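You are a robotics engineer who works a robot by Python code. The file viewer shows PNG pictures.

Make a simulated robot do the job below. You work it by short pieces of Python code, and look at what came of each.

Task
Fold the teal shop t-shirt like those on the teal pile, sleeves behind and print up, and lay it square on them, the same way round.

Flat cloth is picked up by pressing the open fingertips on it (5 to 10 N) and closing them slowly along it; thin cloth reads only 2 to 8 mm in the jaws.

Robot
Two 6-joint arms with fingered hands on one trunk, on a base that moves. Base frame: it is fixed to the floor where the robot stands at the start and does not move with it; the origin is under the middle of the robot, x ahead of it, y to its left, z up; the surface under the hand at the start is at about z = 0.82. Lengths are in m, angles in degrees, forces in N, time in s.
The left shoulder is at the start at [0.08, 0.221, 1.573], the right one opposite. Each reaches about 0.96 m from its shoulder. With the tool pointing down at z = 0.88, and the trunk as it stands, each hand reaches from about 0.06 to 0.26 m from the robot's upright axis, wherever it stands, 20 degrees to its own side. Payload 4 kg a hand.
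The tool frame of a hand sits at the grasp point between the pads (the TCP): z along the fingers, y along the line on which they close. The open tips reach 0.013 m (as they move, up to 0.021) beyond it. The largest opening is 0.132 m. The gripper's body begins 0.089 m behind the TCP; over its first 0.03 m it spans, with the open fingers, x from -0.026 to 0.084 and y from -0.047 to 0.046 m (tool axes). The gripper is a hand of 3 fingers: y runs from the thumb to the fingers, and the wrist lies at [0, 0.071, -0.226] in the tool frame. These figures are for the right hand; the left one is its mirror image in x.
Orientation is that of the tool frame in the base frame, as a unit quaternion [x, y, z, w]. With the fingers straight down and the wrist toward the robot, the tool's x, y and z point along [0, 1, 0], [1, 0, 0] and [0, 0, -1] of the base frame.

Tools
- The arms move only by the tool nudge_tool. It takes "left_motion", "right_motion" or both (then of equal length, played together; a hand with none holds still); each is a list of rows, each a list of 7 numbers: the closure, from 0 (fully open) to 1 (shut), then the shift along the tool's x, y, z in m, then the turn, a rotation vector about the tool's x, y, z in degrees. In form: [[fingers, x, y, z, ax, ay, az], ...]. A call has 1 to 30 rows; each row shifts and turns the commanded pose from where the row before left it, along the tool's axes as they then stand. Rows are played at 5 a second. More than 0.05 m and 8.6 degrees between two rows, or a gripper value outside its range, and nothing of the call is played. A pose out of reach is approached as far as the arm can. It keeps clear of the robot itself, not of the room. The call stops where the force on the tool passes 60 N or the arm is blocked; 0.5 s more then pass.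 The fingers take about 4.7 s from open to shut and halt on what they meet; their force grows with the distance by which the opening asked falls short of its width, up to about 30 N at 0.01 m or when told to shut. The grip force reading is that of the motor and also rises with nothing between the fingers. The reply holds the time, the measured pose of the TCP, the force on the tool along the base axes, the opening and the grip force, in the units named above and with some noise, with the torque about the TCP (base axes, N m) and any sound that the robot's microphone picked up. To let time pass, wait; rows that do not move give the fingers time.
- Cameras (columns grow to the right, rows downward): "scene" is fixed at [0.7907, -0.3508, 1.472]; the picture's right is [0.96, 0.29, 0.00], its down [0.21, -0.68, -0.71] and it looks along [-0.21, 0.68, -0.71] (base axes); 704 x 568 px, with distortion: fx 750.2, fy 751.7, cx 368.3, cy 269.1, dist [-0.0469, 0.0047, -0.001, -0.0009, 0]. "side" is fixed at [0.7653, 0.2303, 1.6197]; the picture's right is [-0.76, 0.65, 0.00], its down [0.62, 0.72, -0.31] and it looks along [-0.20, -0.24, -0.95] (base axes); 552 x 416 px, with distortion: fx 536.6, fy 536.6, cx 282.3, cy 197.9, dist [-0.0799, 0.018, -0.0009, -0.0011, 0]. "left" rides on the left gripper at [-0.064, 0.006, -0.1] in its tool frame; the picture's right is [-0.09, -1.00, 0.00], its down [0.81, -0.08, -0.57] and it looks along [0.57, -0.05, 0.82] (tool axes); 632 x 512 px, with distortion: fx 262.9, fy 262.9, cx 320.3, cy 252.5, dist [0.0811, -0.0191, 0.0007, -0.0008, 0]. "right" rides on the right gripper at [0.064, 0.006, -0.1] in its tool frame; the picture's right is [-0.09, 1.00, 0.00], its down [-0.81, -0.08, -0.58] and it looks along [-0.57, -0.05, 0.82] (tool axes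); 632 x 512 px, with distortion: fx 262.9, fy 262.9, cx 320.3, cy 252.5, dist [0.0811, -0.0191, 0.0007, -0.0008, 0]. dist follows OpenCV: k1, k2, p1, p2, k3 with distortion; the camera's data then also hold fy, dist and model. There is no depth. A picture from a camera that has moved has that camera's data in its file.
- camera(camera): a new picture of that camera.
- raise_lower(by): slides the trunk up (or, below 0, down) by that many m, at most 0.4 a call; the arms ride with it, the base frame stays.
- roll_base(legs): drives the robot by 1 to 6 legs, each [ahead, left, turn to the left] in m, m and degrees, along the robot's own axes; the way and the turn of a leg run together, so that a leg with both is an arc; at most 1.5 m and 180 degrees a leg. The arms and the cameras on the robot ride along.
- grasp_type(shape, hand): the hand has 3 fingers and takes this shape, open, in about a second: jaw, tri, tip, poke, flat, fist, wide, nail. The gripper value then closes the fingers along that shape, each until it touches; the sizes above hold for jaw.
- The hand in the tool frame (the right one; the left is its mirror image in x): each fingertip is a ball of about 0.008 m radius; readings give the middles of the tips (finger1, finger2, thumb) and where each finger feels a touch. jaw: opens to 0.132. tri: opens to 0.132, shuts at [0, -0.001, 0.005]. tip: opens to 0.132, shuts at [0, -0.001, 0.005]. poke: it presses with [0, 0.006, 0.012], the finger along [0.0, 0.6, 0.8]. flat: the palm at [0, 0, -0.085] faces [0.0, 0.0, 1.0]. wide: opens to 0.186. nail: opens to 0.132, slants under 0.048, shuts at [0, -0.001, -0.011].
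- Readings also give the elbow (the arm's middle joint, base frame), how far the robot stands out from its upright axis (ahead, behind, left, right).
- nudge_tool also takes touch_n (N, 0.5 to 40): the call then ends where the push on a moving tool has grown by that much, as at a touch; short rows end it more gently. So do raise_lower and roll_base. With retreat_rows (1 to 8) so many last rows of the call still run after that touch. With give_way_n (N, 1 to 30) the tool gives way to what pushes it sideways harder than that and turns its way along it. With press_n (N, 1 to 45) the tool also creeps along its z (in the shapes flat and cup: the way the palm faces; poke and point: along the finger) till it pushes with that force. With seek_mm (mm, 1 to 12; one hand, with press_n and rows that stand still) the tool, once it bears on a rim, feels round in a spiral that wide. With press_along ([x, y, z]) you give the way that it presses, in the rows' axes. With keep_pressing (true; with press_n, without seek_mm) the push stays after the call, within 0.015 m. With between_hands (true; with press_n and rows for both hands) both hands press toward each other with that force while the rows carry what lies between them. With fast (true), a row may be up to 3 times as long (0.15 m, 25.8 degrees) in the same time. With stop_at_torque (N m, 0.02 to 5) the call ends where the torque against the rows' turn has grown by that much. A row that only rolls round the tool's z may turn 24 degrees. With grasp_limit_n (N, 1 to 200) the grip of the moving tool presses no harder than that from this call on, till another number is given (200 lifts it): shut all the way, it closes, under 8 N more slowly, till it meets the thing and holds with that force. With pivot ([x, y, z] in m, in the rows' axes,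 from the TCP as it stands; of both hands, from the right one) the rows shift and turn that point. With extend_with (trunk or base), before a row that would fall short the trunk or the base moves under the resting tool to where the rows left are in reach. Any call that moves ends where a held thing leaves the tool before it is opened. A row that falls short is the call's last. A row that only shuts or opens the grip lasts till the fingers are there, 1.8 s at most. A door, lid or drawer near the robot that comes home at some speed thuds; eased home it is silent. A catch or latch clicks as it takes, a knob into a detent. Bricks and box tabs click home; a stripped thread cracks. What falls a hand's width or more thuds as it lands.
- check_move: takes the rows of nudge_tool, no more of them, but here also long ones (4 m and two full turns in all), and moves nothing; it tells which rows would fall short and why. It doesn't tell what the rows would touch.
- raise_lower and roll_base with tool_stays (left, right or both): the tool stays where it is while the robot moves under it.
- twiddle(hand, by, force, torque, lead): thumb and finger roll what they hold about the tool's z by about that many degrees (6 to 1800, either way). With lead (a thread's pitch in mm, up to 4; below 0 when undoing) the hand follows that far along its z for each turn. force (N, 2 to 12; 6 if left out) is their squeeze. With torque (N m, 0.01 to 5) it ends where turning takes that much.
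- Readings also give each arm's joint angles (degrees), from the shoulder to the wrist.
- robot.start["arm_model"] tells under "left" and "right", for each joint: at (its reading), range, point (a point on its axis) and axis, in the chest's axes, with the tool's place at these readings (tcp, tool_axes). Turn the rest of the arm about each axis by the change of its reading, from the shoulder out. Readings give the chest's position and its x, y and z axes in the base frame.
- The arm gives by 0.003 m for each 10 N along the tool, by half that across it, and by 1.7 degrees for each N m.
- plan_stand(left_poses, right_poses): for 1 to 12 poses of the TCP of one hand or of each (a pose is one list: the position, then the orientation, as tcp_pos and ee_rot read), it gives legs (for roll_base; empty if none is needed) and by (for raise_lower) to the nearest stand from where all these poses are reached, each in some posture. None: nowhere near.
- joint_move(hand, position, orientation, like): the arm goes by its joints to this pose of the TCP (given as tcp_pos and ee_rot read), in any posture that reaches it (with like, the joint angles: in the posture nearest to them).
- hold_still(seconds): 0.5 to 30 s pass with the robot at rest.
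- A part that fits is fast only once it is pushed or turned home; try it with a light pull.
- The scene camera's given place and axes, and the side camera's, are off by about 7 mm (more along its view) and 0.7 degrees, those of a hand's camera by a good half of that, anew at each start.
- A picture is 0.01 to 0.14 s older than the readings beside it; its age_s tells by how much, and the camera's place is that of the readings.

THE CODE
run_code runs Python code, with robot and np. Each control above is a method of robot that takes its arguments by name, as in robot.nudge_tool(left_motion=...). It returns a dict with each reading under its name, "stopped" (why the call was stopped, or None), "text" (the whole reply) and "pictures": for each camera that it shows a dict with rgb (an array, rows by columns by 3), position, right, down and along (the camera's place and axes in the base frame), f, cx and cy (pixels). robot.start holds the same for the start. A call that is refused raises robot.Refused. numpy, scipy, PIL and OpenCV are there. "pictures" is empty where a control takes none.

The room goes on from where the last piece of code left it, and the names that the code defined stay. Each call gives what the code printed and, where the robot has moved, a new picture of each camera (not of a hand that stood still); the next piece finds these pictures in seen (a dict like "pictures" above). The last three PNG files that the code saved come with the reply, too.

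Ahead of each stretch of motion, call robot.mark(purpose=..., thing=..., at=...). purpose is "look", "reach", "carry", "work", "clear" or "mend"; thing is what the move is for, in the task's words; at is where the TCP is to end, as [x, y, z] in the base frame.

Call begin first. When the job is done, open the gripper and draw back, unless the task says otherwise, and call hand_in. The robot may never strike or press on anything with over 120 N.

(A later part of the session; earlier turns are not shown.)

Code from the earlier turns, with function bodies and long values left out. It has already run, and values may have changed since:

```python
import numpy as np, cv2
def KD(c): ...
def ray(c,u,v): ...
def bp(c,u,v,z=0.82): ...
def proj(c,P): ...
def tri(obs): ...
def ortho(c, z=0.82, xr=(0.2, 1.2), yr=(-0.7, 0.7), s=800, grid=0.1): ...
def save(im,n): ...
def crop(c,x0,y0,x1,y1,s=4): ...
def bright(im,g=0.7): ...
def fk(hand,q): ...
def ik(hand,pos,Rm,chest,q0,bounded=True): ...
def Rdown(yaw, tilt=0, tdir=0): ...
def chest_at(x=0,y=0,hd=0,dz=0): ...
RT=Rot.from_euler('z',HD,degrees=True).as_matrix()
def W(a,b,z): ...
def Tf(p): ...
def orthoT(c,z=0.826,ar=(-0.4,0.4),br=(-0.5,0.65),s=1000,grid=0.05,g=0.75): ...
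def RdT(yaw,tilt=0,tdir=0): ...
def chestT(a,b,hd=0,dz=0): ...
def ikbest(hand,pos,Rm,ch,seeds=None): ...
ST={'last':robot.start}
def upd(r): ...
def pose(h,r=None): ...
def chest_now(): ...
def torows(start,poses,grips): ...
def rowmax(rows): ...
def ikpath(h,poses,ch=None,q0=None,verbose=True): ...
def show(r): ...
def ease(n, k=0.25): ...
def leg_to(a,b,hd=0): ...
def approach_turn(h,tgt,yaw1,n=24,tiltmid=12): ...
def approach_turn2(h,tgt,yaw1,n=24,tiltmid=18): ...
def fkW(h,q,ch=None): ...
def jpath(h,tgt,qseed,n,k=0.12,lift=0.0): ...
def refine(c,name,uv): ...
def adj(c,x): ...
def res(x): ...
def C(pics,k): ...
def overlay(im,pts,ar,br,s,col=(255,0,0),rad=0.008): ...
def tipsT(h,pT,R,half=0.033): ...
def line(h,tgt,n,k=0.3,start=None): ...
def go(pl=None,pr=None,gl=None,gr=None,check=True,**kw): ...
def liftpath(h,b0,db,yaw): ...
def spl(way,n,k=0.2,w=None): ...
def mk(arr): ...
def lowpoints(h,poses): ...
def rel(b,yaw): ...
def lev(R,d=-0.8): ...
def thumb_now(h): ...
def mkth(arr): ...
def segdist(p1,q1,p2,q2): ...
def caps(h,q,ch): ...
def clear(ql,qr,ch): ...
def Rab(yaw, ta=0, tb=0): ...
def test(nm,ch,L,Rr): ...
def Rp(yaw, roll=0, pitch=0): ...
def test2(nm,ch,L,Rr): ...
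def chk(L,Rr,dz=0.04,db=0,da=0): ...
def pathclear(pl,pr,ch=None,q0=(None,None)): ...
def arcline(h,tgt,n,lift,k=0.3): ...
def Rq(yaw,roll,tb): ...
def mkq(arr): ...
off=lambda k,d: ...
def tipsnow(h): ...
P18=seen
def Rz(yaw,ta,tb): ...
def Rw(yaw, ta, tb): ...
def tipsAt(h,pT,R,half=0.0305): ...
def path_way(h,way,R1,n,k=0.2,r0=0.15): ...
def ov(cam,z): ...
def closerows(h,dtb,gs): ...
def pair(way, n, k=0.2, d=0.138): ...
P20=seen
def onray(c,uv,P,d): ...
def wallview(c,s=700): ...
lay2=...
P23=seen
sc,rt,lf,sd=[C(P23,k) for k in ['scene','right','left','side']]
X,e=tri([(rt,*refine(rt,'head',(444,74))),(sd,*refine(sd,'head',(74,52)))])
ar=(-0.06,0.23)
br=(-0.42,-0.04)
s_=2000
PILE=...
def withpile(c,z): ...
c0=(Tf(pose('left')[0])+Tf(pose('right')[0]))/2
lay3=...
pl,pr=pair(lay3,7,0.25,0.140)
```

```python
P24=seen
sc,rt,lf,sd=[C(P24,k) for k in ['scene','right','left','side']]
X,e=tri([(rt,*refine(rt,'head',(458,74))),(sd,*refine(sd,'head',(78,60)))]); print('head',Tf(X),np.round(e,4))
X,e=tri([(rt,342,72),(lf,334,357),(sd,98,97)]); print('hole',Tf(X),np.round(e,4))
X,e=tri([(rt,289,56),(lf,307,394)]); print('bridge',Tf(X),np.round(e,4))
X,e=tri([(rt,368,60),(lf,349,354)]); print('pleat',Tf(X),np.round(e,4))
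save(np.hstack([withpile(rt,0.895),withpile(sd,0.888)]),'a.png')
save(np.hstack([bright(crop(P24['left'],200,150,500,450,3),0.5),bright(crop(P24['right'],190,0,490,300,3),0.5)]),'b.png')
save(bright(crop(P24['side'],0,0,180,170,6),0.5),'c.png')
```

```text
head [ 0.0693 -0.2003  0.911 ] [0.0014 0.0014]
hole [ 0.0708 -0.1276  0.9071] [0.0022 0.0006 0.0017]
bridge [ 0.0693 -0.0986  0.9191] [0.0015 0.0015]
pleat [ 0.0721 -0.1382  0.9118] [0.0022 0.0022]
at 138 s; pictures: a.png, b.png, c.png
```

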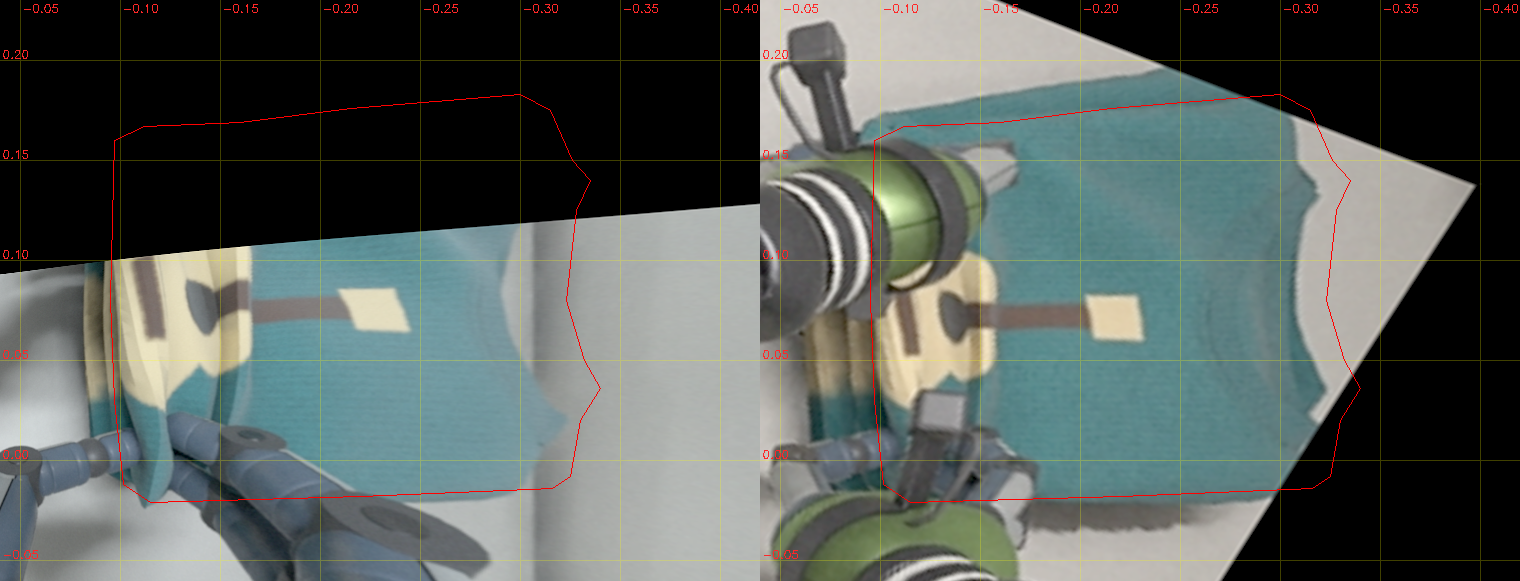

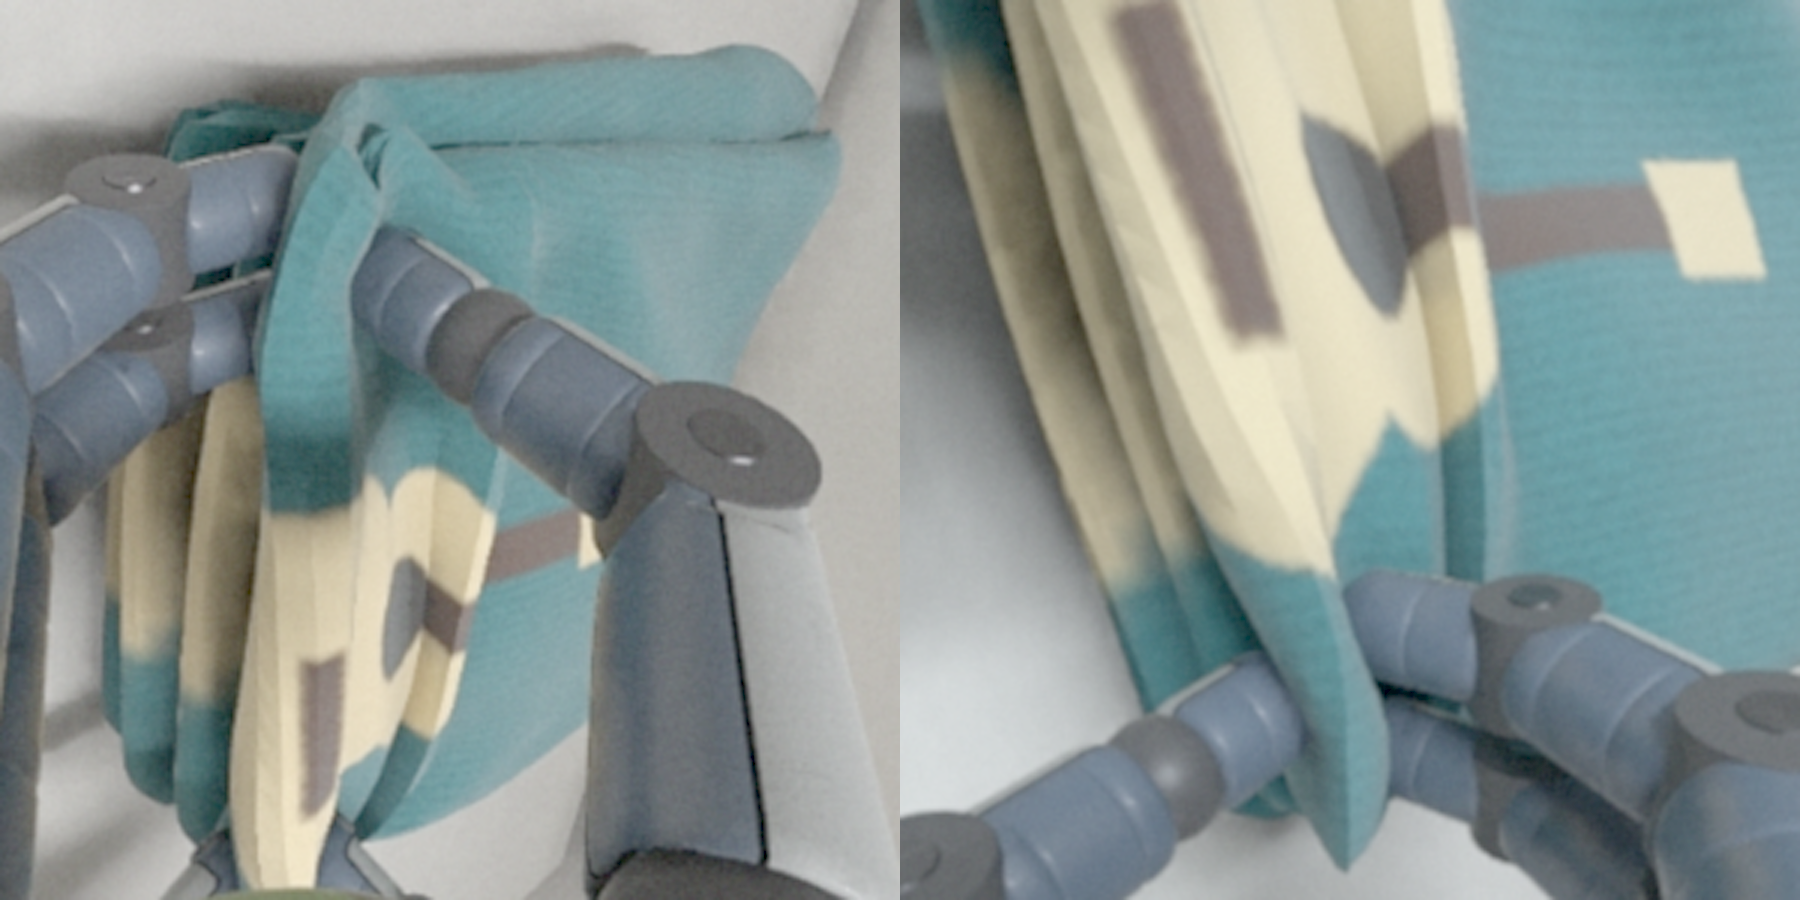

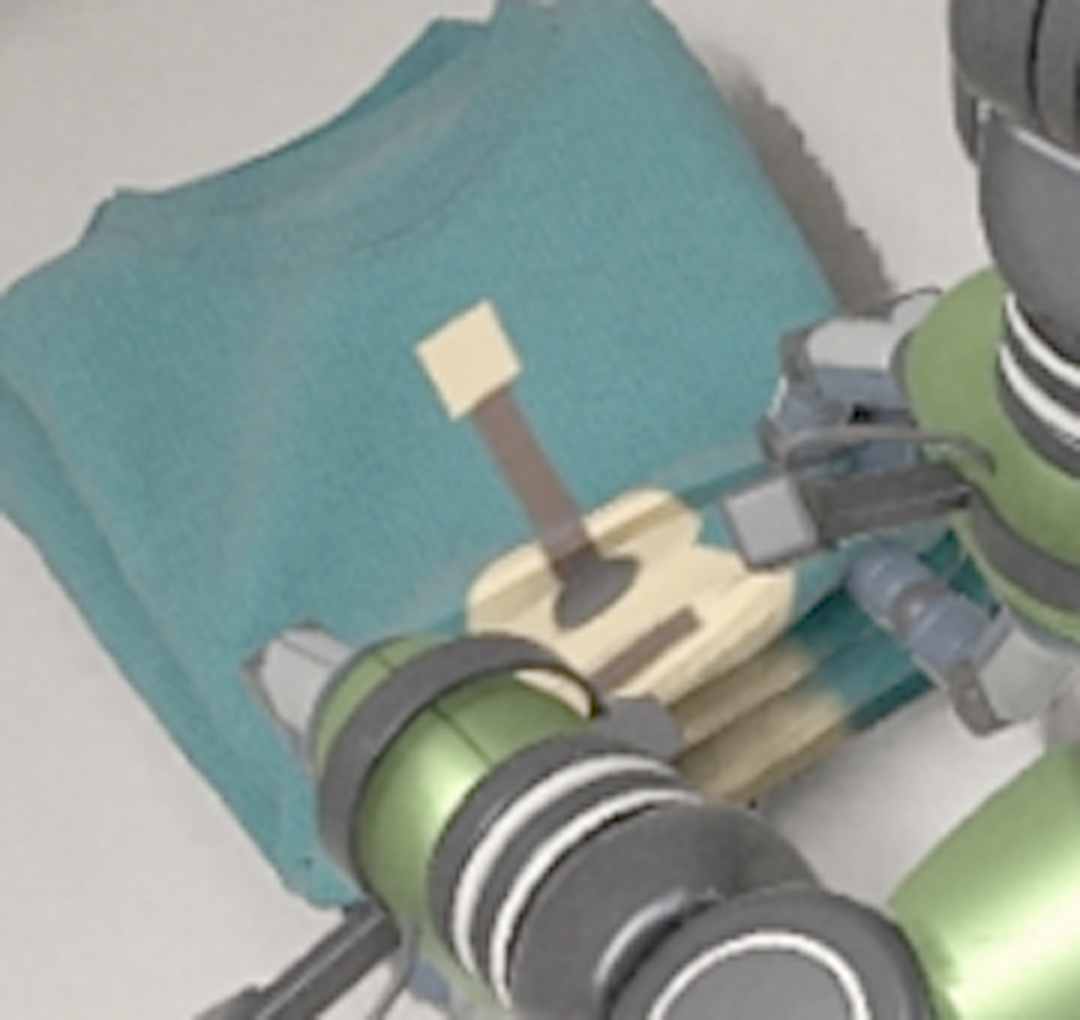

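```python
robot.mark(purpose='carry',thing='folded teal t-shirt: square it on the teal pile',at=[float(x) for x in W(0.146,-0.117,0.906)])
c0=(Tf(pose('left')[0])+Tf(pose('right')[0]))/2
lay4=[(*c0,3.0, 95,17,-37, -99,23,-35),(0.075,-0.108,0.9055,3.0, 95,17,-37, -99,23,-35),(0.076,-0.121,0.906,3.0, 95,17,-37, -99,23,-35)]
pl,pr=pair(lay4,5,0.25,0.140)
r=go(pl,pr,1,1)
```

```text
t 140.0 stopped None
  left T [ 0.1461 -0.1165  0.9058] z-axis [ 0.29 -0.58 -0.76] yaw 95.9 F [-0.9, 3.2, 0.4] w 0.0147 g 29.6 q [-3.2, 57.3, 0.0, 17.8, 84.1, -69.0, 67.4]
     tips [[-0.0121, 0.0127, 0.0039], [0.0123, 0.0114, 0.0032], [-0.0002, -0.0093, 0.0]]
  right T [ 0.0056 -0.1242  0.9059] z-axis [ 0.39 -0.53 -0.75] yaw -99.8 F [-0.6, -0.2, 2.5] w 0.0144 g 30.1 q [-29.1, 30.6, 0.0, 80.3, -4.2, -86.2, 111.7]
     tips [[0.0117, 0.0102, 0.0042], [-0.0119, 0.0123, 0.0039], [-0.0007, -0.0086, 0.0]]
  base [-0.6593 -0.1225] 0.40000000000000036 chest z 1.3314
at 140 s; pictures: scene, right, left, side
```

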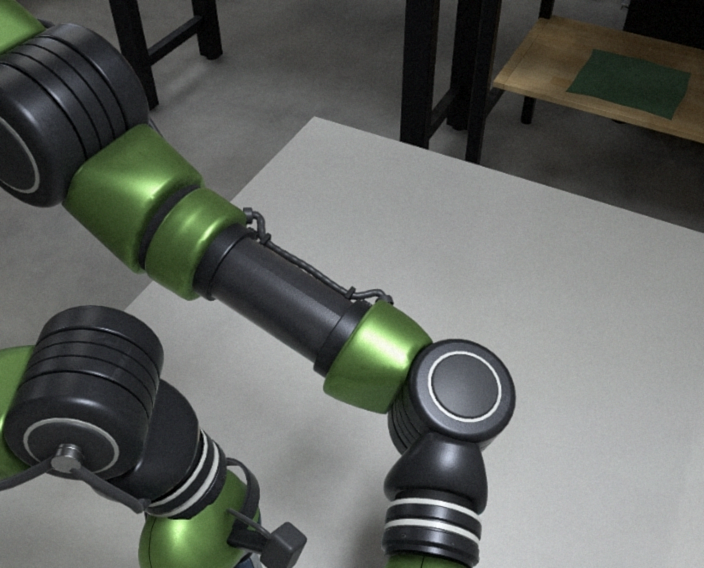

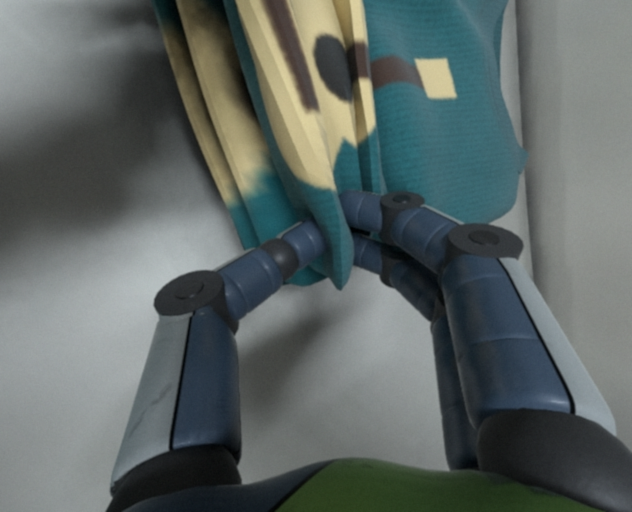

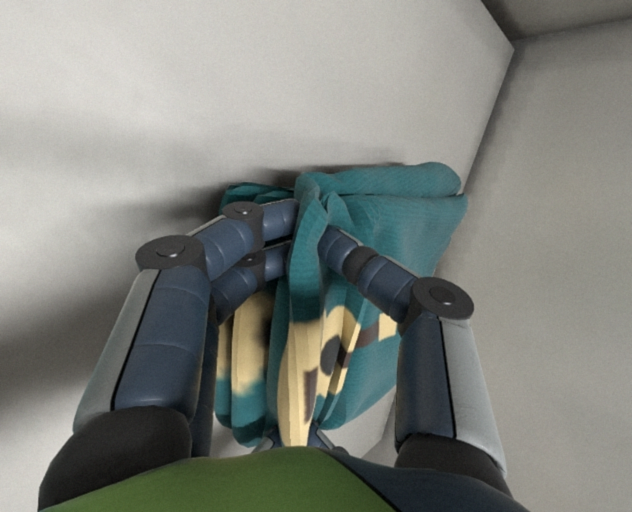

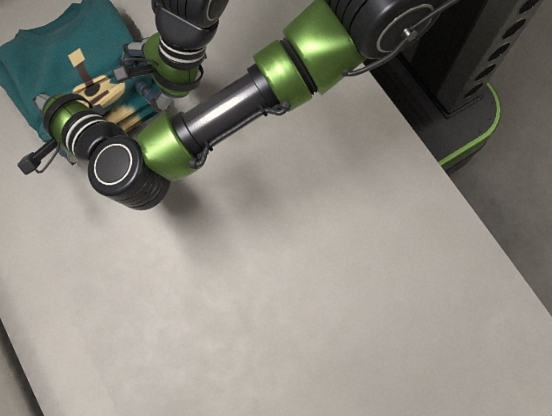

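```python
P25=seen
sc,rt,lf,sd=[C(P25,k) for k in ['scene','right','left','side']]
X,e=tri([(rt,*refine(rt,'head',(436,78))),(sd,*refine(sd,'head',(76,57)))]); print('head',Tf(X),np.round(e,4))
save(np.hstack([withpile(rt,0.90),withpile(sd,0.895)]),'a.png')
save(np.hstack([bright(crop(P25['left'],200,150,500,450,3),0.5),bright(crop(P25['right'],220,0,520,300,3),0.5)]),'b.png')
save(np.hstack([bright(crop(P24['side'],0,0,150,170,5),0.5),bright(crop(P25['side'],0,0,150,170,5),0.5)]),'c.png')
```

```text
head [ 0.0697 -0.2059  0.9108] [0.0017 0.0017]
at 140 s; pictures: a.png, b.png, c.png
```

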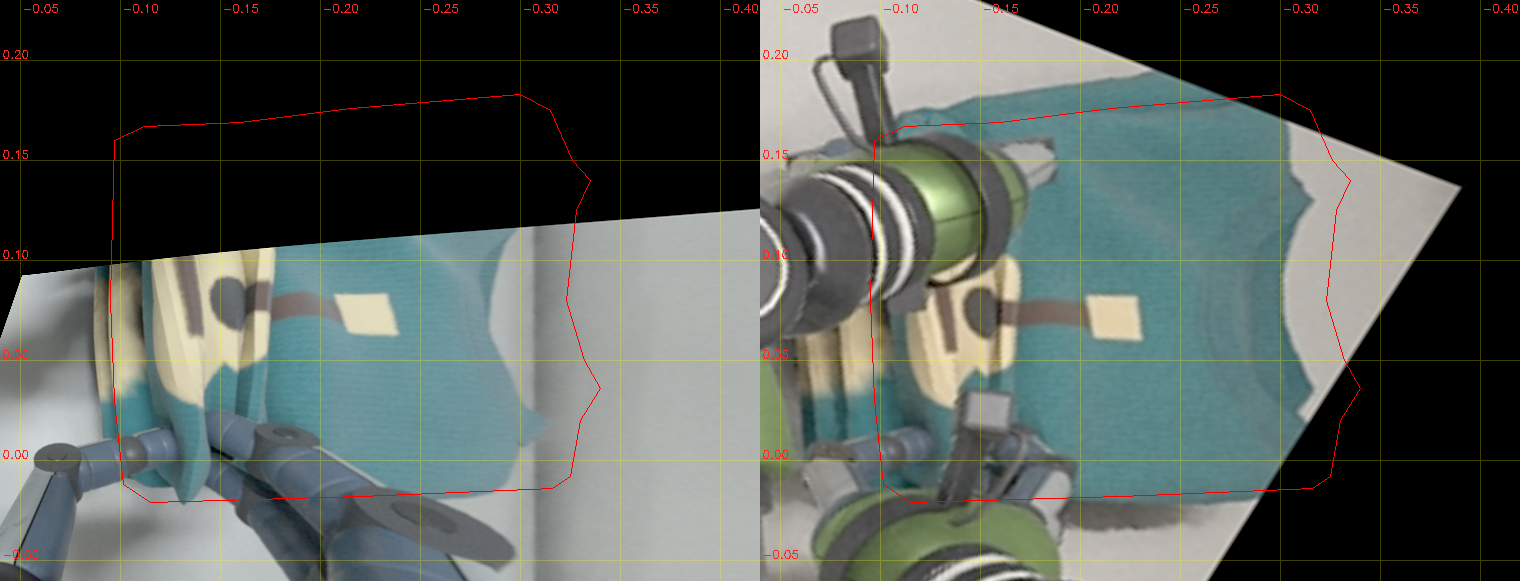

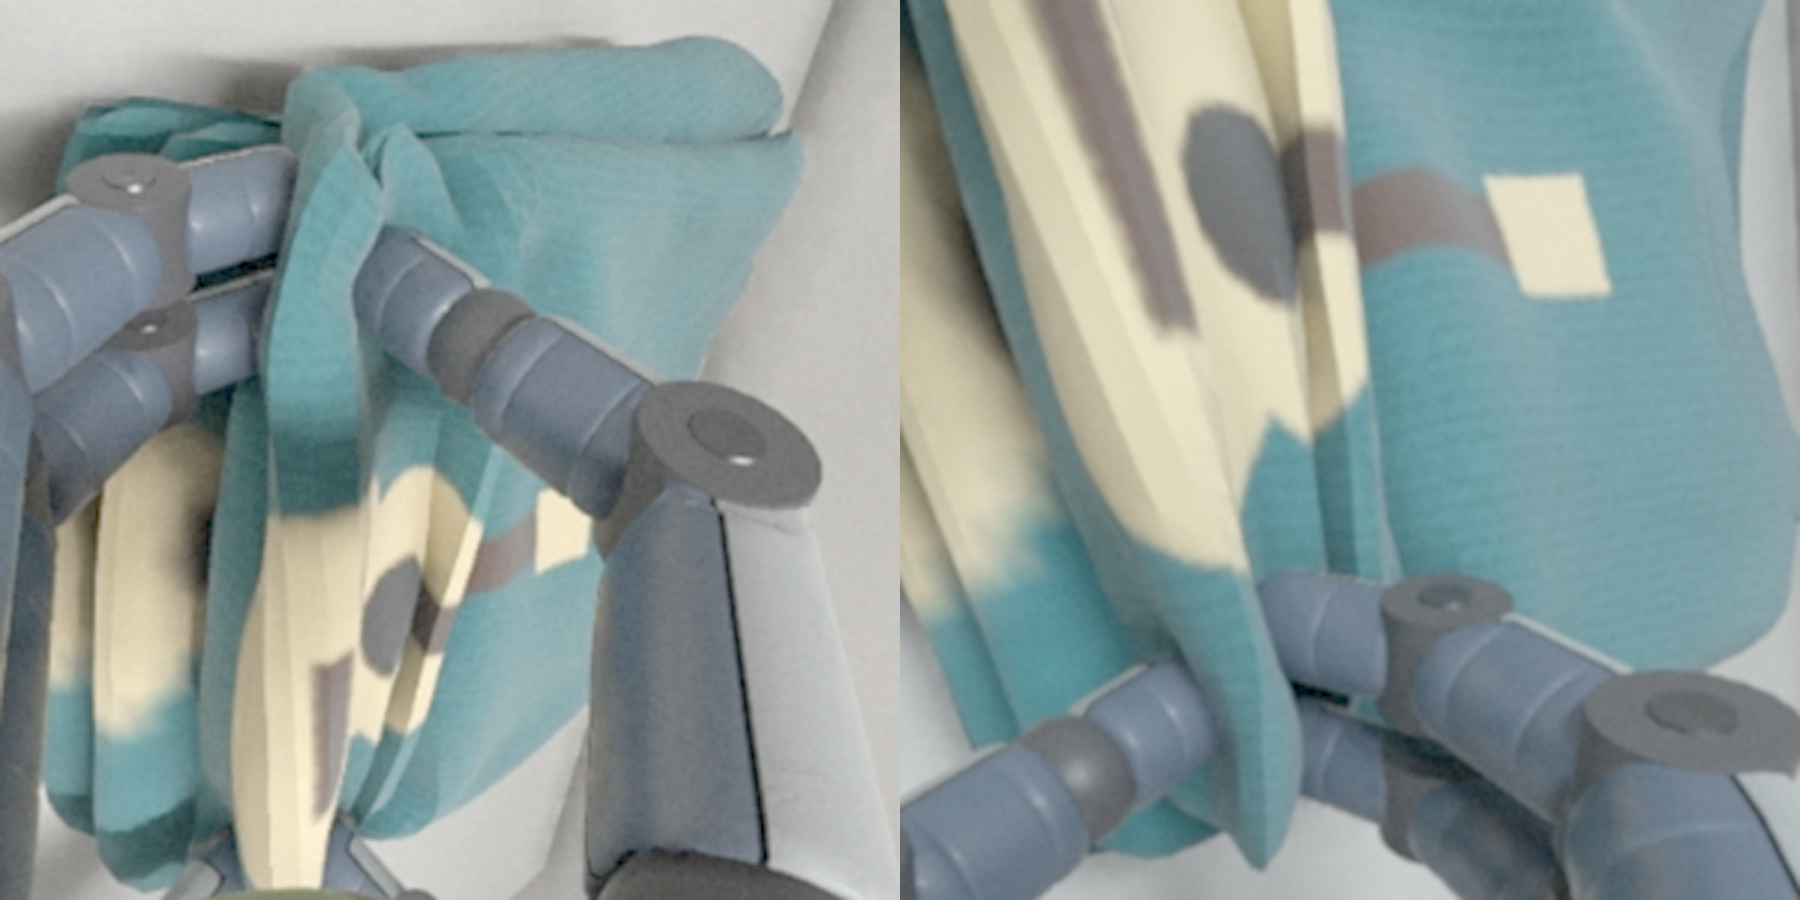

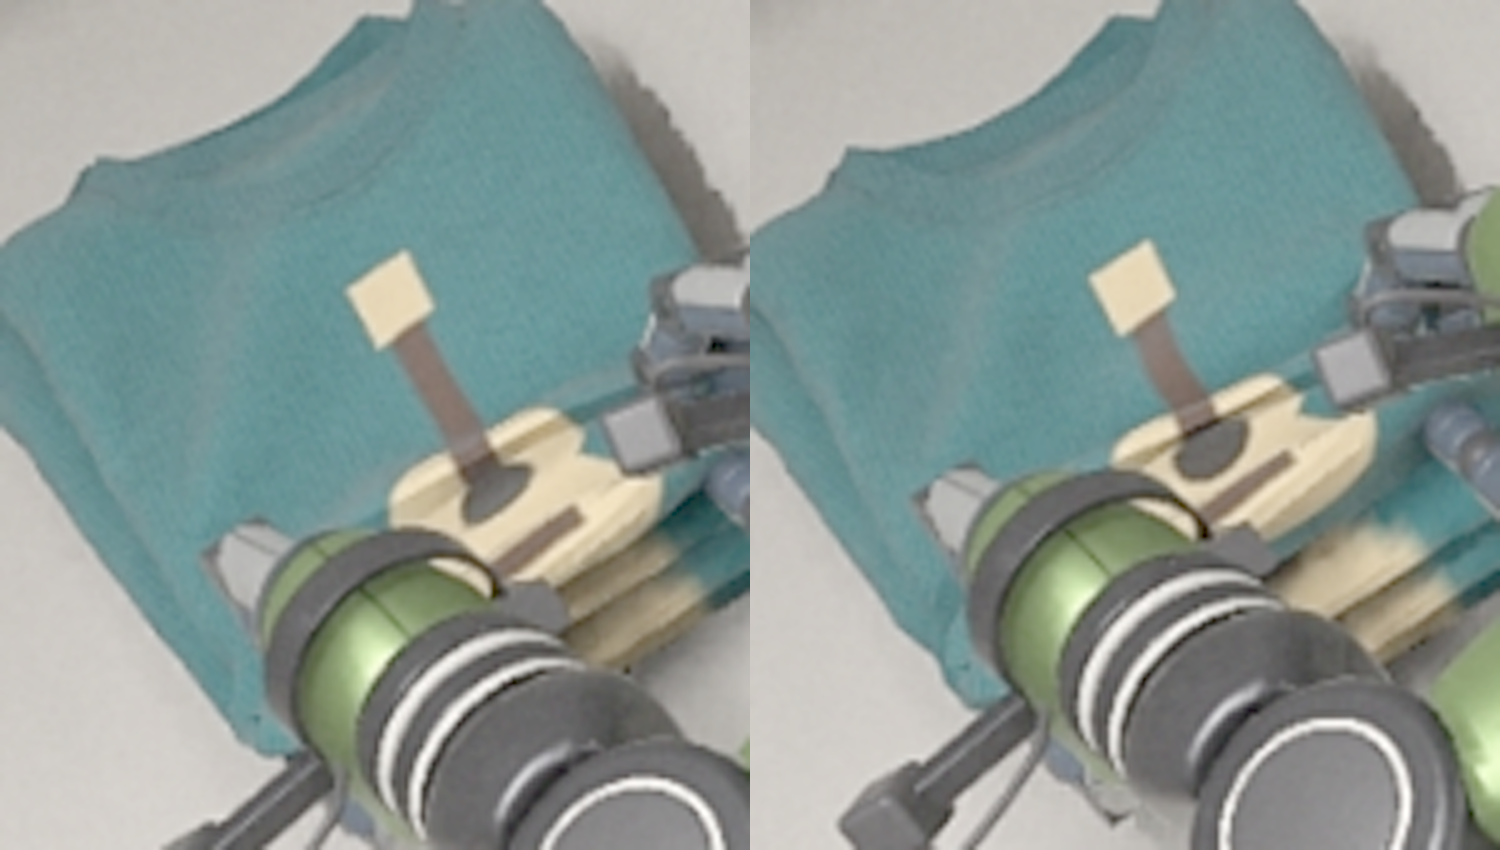

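```python
c0=(Tf(pose('left')[0])+Tf(pose('right')[0]))/2
lay5=[(*c0,3.0, 95,17,-37, -99,23,-35),(0.075,-0.112,0.9058,3.0, 95,17,-37, -99,23,-35),(0.075,-0.105,0.905,3.0, 95,17,-37, -99,23,-35)]
pl,pr=pair(lay5,4,0.25,0.140)
r=go(pl,pr,1,1)
robot.mark(purpose='clear',thing='folded teal t-shirt: let go on the pile',at=[float(x) for x in W(0.12,-0.045,0.965)])
def relpath(h):
    p,R=pose(h); z=R[:,2]; up=np.array([0,0,1.]); bdir=RT[:,1]
    d=[0,0,0.001,0.002,0.004,0.007,0.012,0.022,0.036,0.052,0.066,0.075]
    return [(p-z*x+bdir*min(0.004,0.001*k),R) for k,x in enumerate(d)]
g=[0.86,0.82,0.78,0.74,0.70,0.66,0.64,0.64,0.64,0.64,0.64,0.64]
pl,pr=relpath('left'),relpath('right')
pathclear(pl,pr)
r=go(pl,pr,g,g)
```

```text
t 141.2 stopped None
  left T [ 0.1444 -0.1016  0.9044] z-axis [ 0.3  -0.57 -0.76] yaw 96.0 F [-0.4, 3.1, -1.1] w 0.0147 g 29.7 q [-2.0, 53.5, 0.0, 25.3, 82.5, -70.1, 70.8]
     tips [[-0.0121, 0.0127, 0.0039], [0.0123, 0.0114, 0.0032], [-0.0002, -0.0093, 0.0]]
  right T [ 0.0056 -0.1089  0.905 ] z-axis [ 0.39 -0.53 -0.75] yaw -99.8 F [-0.8, -2.1, 2.1] w 0.0144 g 29.7 q [-30.5, 31.8, 0.0, 78.1, -4.8, -85.4, 113.1]
     tips [[0.0117, 0.0102, 0.0042], [-0.0119, 0.0123, 0.0039], [-0.0007, -0.0086, 0.0]]
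  base [-0.6592 -0.1226] 0.40000000000000036 chest z 1.3316
left err max 0.9 at 0 qmin [ -2.  45.   0.  12.  78. -77.  64.] qmax [  2.  60.   0.  51.  85. -69.  88.] dqmax [1. 3. 0. 7. 1. 2. 4.]
right err max 0.0 at 7 qmin [-36.  32.   0.  76.  -7. -93. 113.] qmax [-30.  35.   0.  82.  -5. -85. 117.] dqmax [1. 1. 0. 1. 0. 2. 1.]
   least clearance (np.float64(0.016), 'palm', 'cam') row 0 wall 0.084
t 145.4 stopped None
  left T [ 0.1219 -0.0549  0.9626] z-axis [ 0.3  -0.57 -0.76] yaw 96.1 F [0.2, 3.4, -1.0] w 0.0459 g 0.1 q [2.1, 43.5, 0.0, 54.2, 77.2, -77.5, 89.4]
     tips [[-0.0121, 0.0317, 0.0054], [0.0123, 0.0313, 0.0048], [-0.0002, -0.032, 0.0036]]
  right T [-0.0231 -0.0654  0.9604] z-axis [ 0.38 -0.53 -0.75] yaw -99.8 F [-0.9, -1.2, 1.2] w 0.0462 g 0.1 q [-35.8, 34.9, 0.0, 82.5, -7.1, -93.9, 117.5]
     tips [[0.0121, 0.0306, 0.0051], [-0.0122, 0.0311, 0.005], [0.0002, -0.0332, 0.0035]]
  base [-0.6593 -0.1225] 0.40000000000000036 chest z 1.3316
at 145 s; pictures: scene, right, left, side
```

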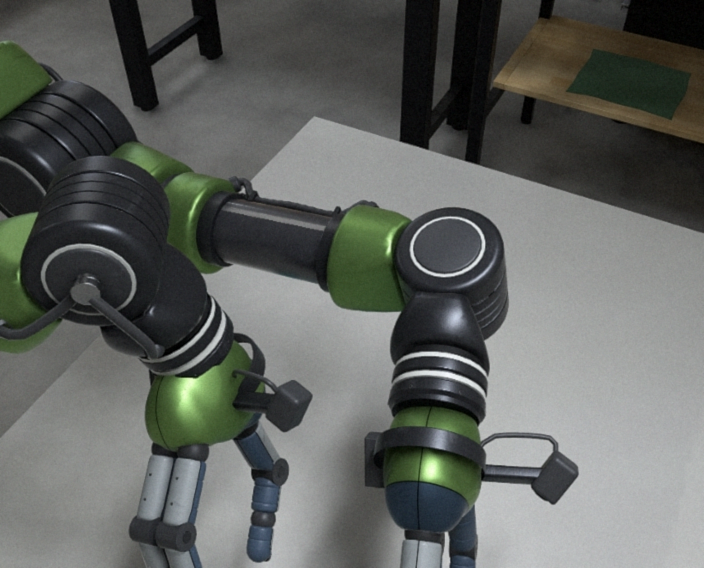

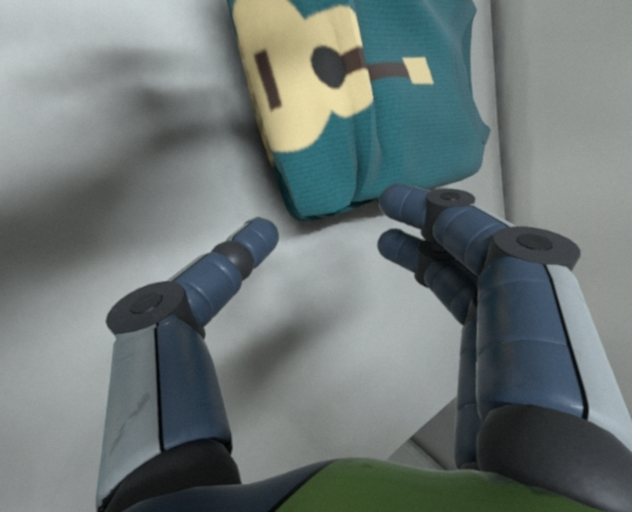

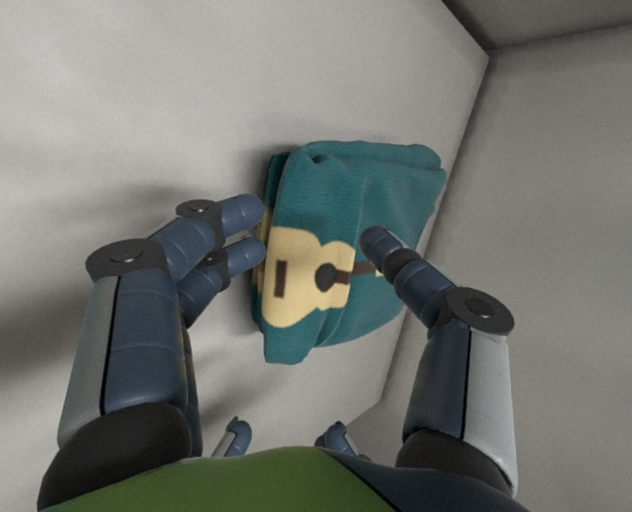

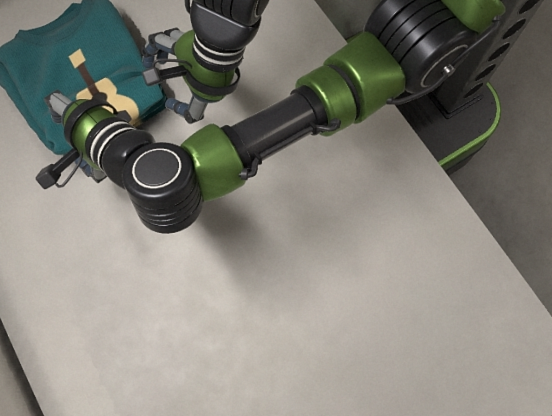

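```python
P26=seen
sc,rt,lf,sd=[C(P26,k) for k in ['scene','right','left','side']]
X,e=tri([(rt,*refine(rt,'head',(418,70))),(sd,*refine(sd,'head',(77,58)))]); print('head',Tf(X),np.round(e,4))
X,e=tri([(rt,329,66),(lf,326,277)]); print('hole',Tf(X),np.round(e,4))
X,e=tri([(rt,268,79),(lf,280.5,278.5)]); print('bridge',Tf(X),np.round(e,4))
X,e=tri([(rt,359,58),(lf,347,277)]); print('ripple',Tf(X),np.round(e,4))
save(np.hstack([withpile(lf,0.90),withpile(sd,0.895)]),'a.png')
save(np.hstack([bright(crop(P26['left'],235,125,465,375,4),0.5),bright(crop(P26['right'],220,0,500,250,4),0.5)]),'b.png')
save(bright(crop(P26['side'],0,0,180,170,6),0.5),'c.png')
```

```text
head [ 0.0697 -0.2046  0.9102] [0.0017 0.0017]
hole [ 0.0714 -0.1251  0.91  ] [0.0011 0.0011]
bridge [ 0.0702 -0.0877  0.8978] [0.001 0.001]
ripple [ 0.072  -0.1433  0.9175] [0.0012 0.0012]
at 145 s; pictures: a.png, c.png
```

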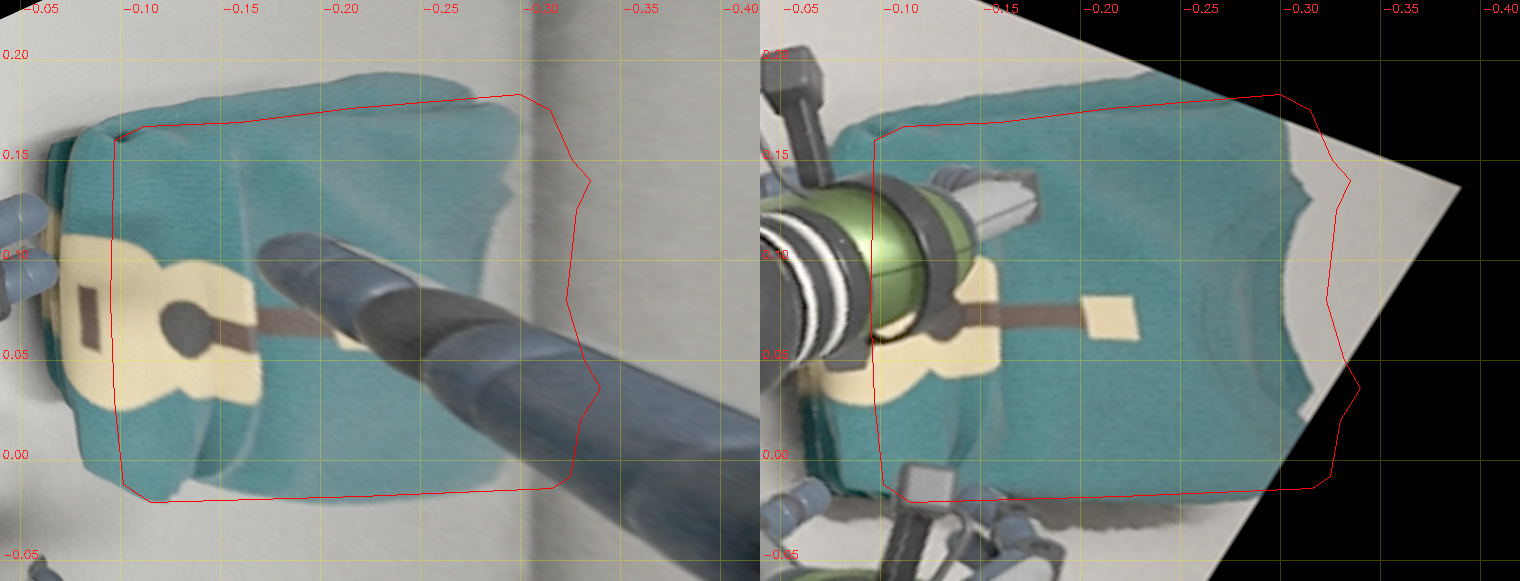

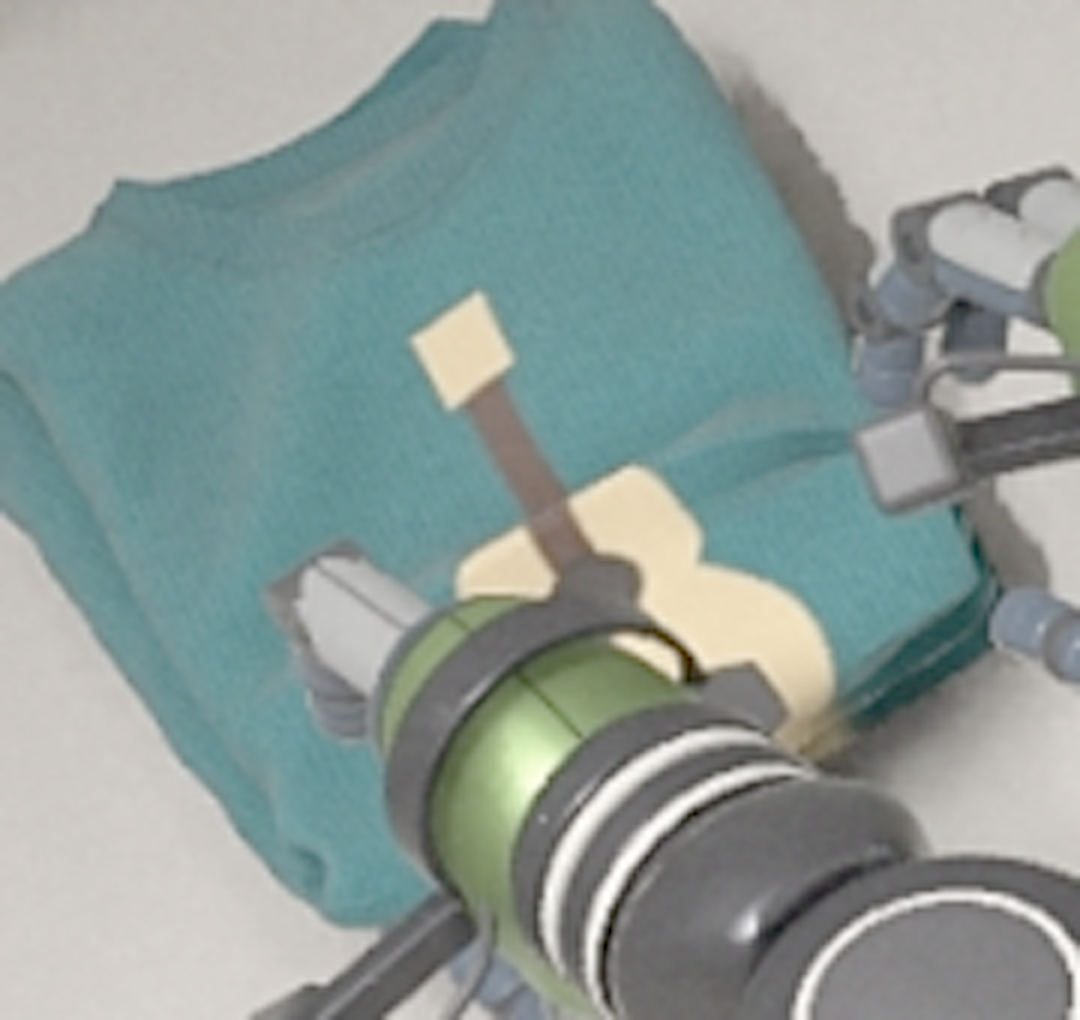

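```python
def tcp_for_tip(h,tipT,R):
    t=np.array(ST['last'][h+'_fingertips']); offs=(RT.T@R@t.T).T; i=int(np.argmin(offs[:,2]))
    return np.array(tipT)-offs[i],offs-offs[i]
RL,RR=Rw(96,22,-28),Rw(-100,25,-27)
TL,oL=tcp_for_tip('left',(0.146,-0.283,0.889),RL); TR,oR=tcp_for_tip('right',(0.001,-0.281,0.889),RR)
print(TL,oL,TR,oR,sep='\n')
DT=0.065
pl=line('left',(W(*TL)+[0,0,DT],RL),12); pr=line('right',(W(*TR)+[0,0,DT],RR),12)
ql,qr=pathclear(pl,pr)
ch=chest_now(); ch2=(ch[0]-[0,0,DT],ch[1])
test2('end',ch2,(TL+[0.008,-0.025,0],RL),(TR+[0.008,-0.025,0],RR))
c=robot.check_move(left_motion=torows(pose('left'),pl+[(W(*(TL+[0.008,-0.025,DT])),RL)],0.64),right_motion=torows(pose('right'),pr+[(W(*(TR+[0.008,-0.025,DT])),RR)],0.64)); print(c['text'][:400])
im=withpile(sd,0.888); overlay(im,[np.array((0.146,-0.283,0))+o for o in oL[:2]]+[(0.001,-0.281)],ar,br,s_,(255,255,0))
im2=withpile(rt,0.895); overlay(im2,[np.array((0.146,-0.283,0))+o for o in oL[:2]]+[(0.001,-0.281)],ar,br,s_,(255,255,0))
save(np.hstack([im,im2]),'a.png')
X,e=tri([(rt,476,8),(sd,19.5,30)]); print('far collar tip',Tf(X),np.round(e,4))
```

```text
[ 0.1586 -0.3045  0.9121]
[[ 0.0227  0.0066  0.0061]
 [ 0.      0.      0.    ]
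 [ 0.0172 -0.0506  0.0362]]
[-0.0059 -0.3098  0.9044]
[[ 0.0013 -0.0584  0.0284]
 [-0.0206 -0.0596  0.0178]
 [ 0.      0.      0.    ]]
left err max 5.5 at 11 qmin [-21.  45.   0.  12.  70. -76.  75.] qmax [  1.  68.   0.  52.  77. -46.  90.] dqmax [ 3.  5.  0. 11.  3.  4.  5.]
right err max 0.0 at 11 qmin [-35.  23.   0.  82.  -6. -99.  96.] qmax [ -7.  35.   0. 105.  13. -94. 117.] dqmax [3. 2. 0. 4. 2. 1. 2.]
   least clearance (np.float64(0.022), 'palm', 'cam') row 0 wall 0.084
end            [-23.  68.  12.  76. -42.  74.] 18 [  -4.   23.  104.   14. -100.   94.] 0 (np.float64(0.017), 'palm', 'cam', 'wall', np.float64(0.084)) zL [ 0.37 -0.44 -0.82] zR [ 0.42 -0.41 -0.81]
left hand would fall short: row 13 (row 13: the arm is stretched; short by 0.028 m and 0.0 degrees; the last pose is in reach with the trunk moved by -0.1 m; with extend_with the robot looks for a place from which the rows are in reach)
left fingertips at the last pose, as now bent (base frame): [[0.795, -0.434, 0.959], [0.773, -0.438, 0.953], [0.781, -0.491, 0.989]]
right fingertips at the last p
far collar tip [ 0.13   -0.3221  0.8881] [0.0014 0.0014]
at 145 s; pictures: scene, side, a.png
```

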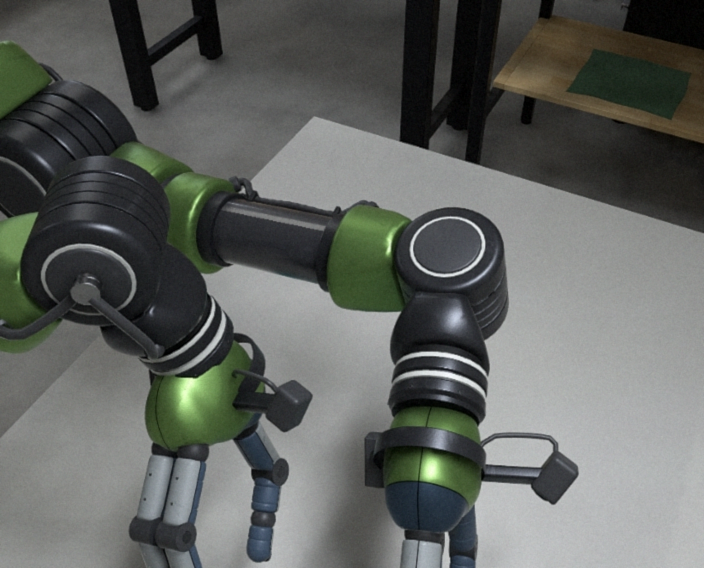

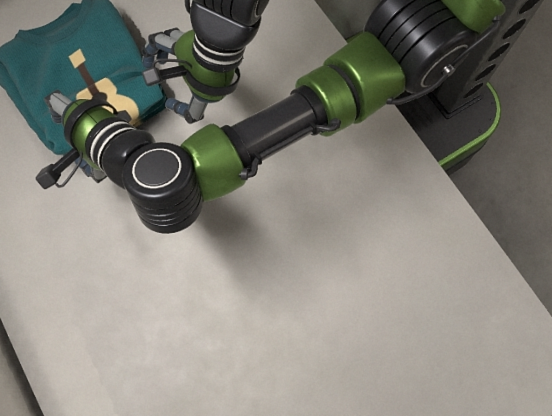

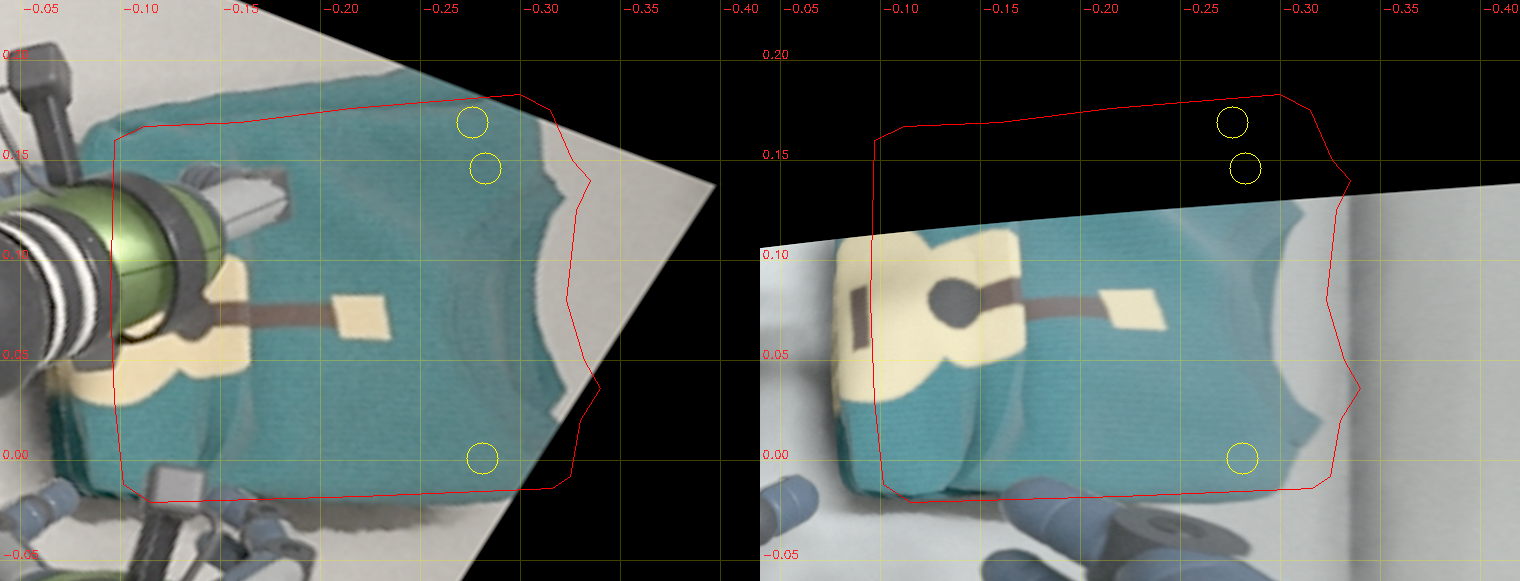

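```python
for DT in (0.07,0.10):
  ch2=(ch[0]-[0,0,DT],ch[1])
  for yl,tal,tbl,yr,tar,tbr in [(110,24,-26,-104,28,-24),(115,22,-24,-106,27,-22),(105,27,-27,-102,31,-26),(120,24,-22,-108,30,-20)]:
    RL,RR=Rw(yl,tal,tbl),Rw(yr,tar,tbr)
    TL,oL=tcp_for_tip('left',(0.148,-0.290,0.889),RL); TR,oR=tcp_for_tip('right',(0.001,-0.286,0.889),RR)
    test2('%.2f %d'%(DT,yl),ch2,(TL+[0.007,-0.021,0],RL),(TR+[0.007,-0.021,0],RR))
```

```text
0.07 110       [-24.  68.  12.  76. -32.  84.] 11 [ -2.  21. 107.  18. -95.  96.] 0 (np.float64(0.04), 'palm', 'cam', 'wall', np.float64(0.08)) zL [ 0.41 -0.4  -0.82] zR [ 0.47 -0.36 -0.81]
0.07 115       [-25.  68.  12.  72. -29.  92.] 14 [ -1.  21. 107.  20. -94.  98.] 0 (np.float64(0.045), 'palm', 'cam', 'wall', np.float64(0.079)) zL [ 0.37 -0.38 -0.85] zR [ 0.45 -0.33 -0.83]
0.07 105       [-24.  67.  12.  79. -34.  76.] 6 [ -2.  20. 108.  16. -94.  92.] 0 (np.float64(0.037), 'neck', 'cam', 'wall', np.float64(0.082)) zL [ 0.45 -0.4  -0.79] zR [ 0.52 -0.38 -0.77]
0.07 120       [-26.  68.  12.  68. -25.  97.] 9 [  0.  18. 109.  22. -90.  98.] 0 (np.float64(0.053), 'neck', 'cam', 'wall', np.float64(0.076)) zL [ 0.41 -0.34 -0.85] zR [ 0.5  -0.3  -0.81]
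0.10 110       [-24.  70.  12.  72. -34.  89.] 4 [ -2.  23. 109.  18. -99.  97.] 0 (np.float64(0.046), 'neck', 'cam', 'wall', np.float64(0.08)) zL [ 0.41 -0.4  -0.82] zR [ 0.47 -0.36 -0.81]
0.10 115       [-25.  71.  12.  67. -31.  97.] 8 [ -1.  23. 109.  20. -99. 100.] 0 (np.float64(0.05), 'neck', 'cam', 'wall', np.float64(0.079)) zL [ 0.37 -0.38 -0.85] zR [ 0.45 -0.33 -0.83]
0.10 105       [-24.  67.  19.  71. -36.  87.] 0 [ -2.  22. 110.  17. -99.  93.] 0 (np.float64(0.042), 'neck', 'cam', 'wall', np.float64(0.082)) zL [ 0.45 -0.4  -0.79] zR [ 0.52 -0.38 -0.77]
0.10 120       [-25.  71.  12.  63. -27. 103.] 3 [  0.  21. 111.  22. -94. 100.] 0 (np.float64(0.058), 'neck', 'cam', 'wall', np.float64(0.076)) zL [ 0.41 -0.34 -0.85] zR [ 0.5  -0.3  -0.81]
at 145 s; pictures: none, as the robot has not moved
```

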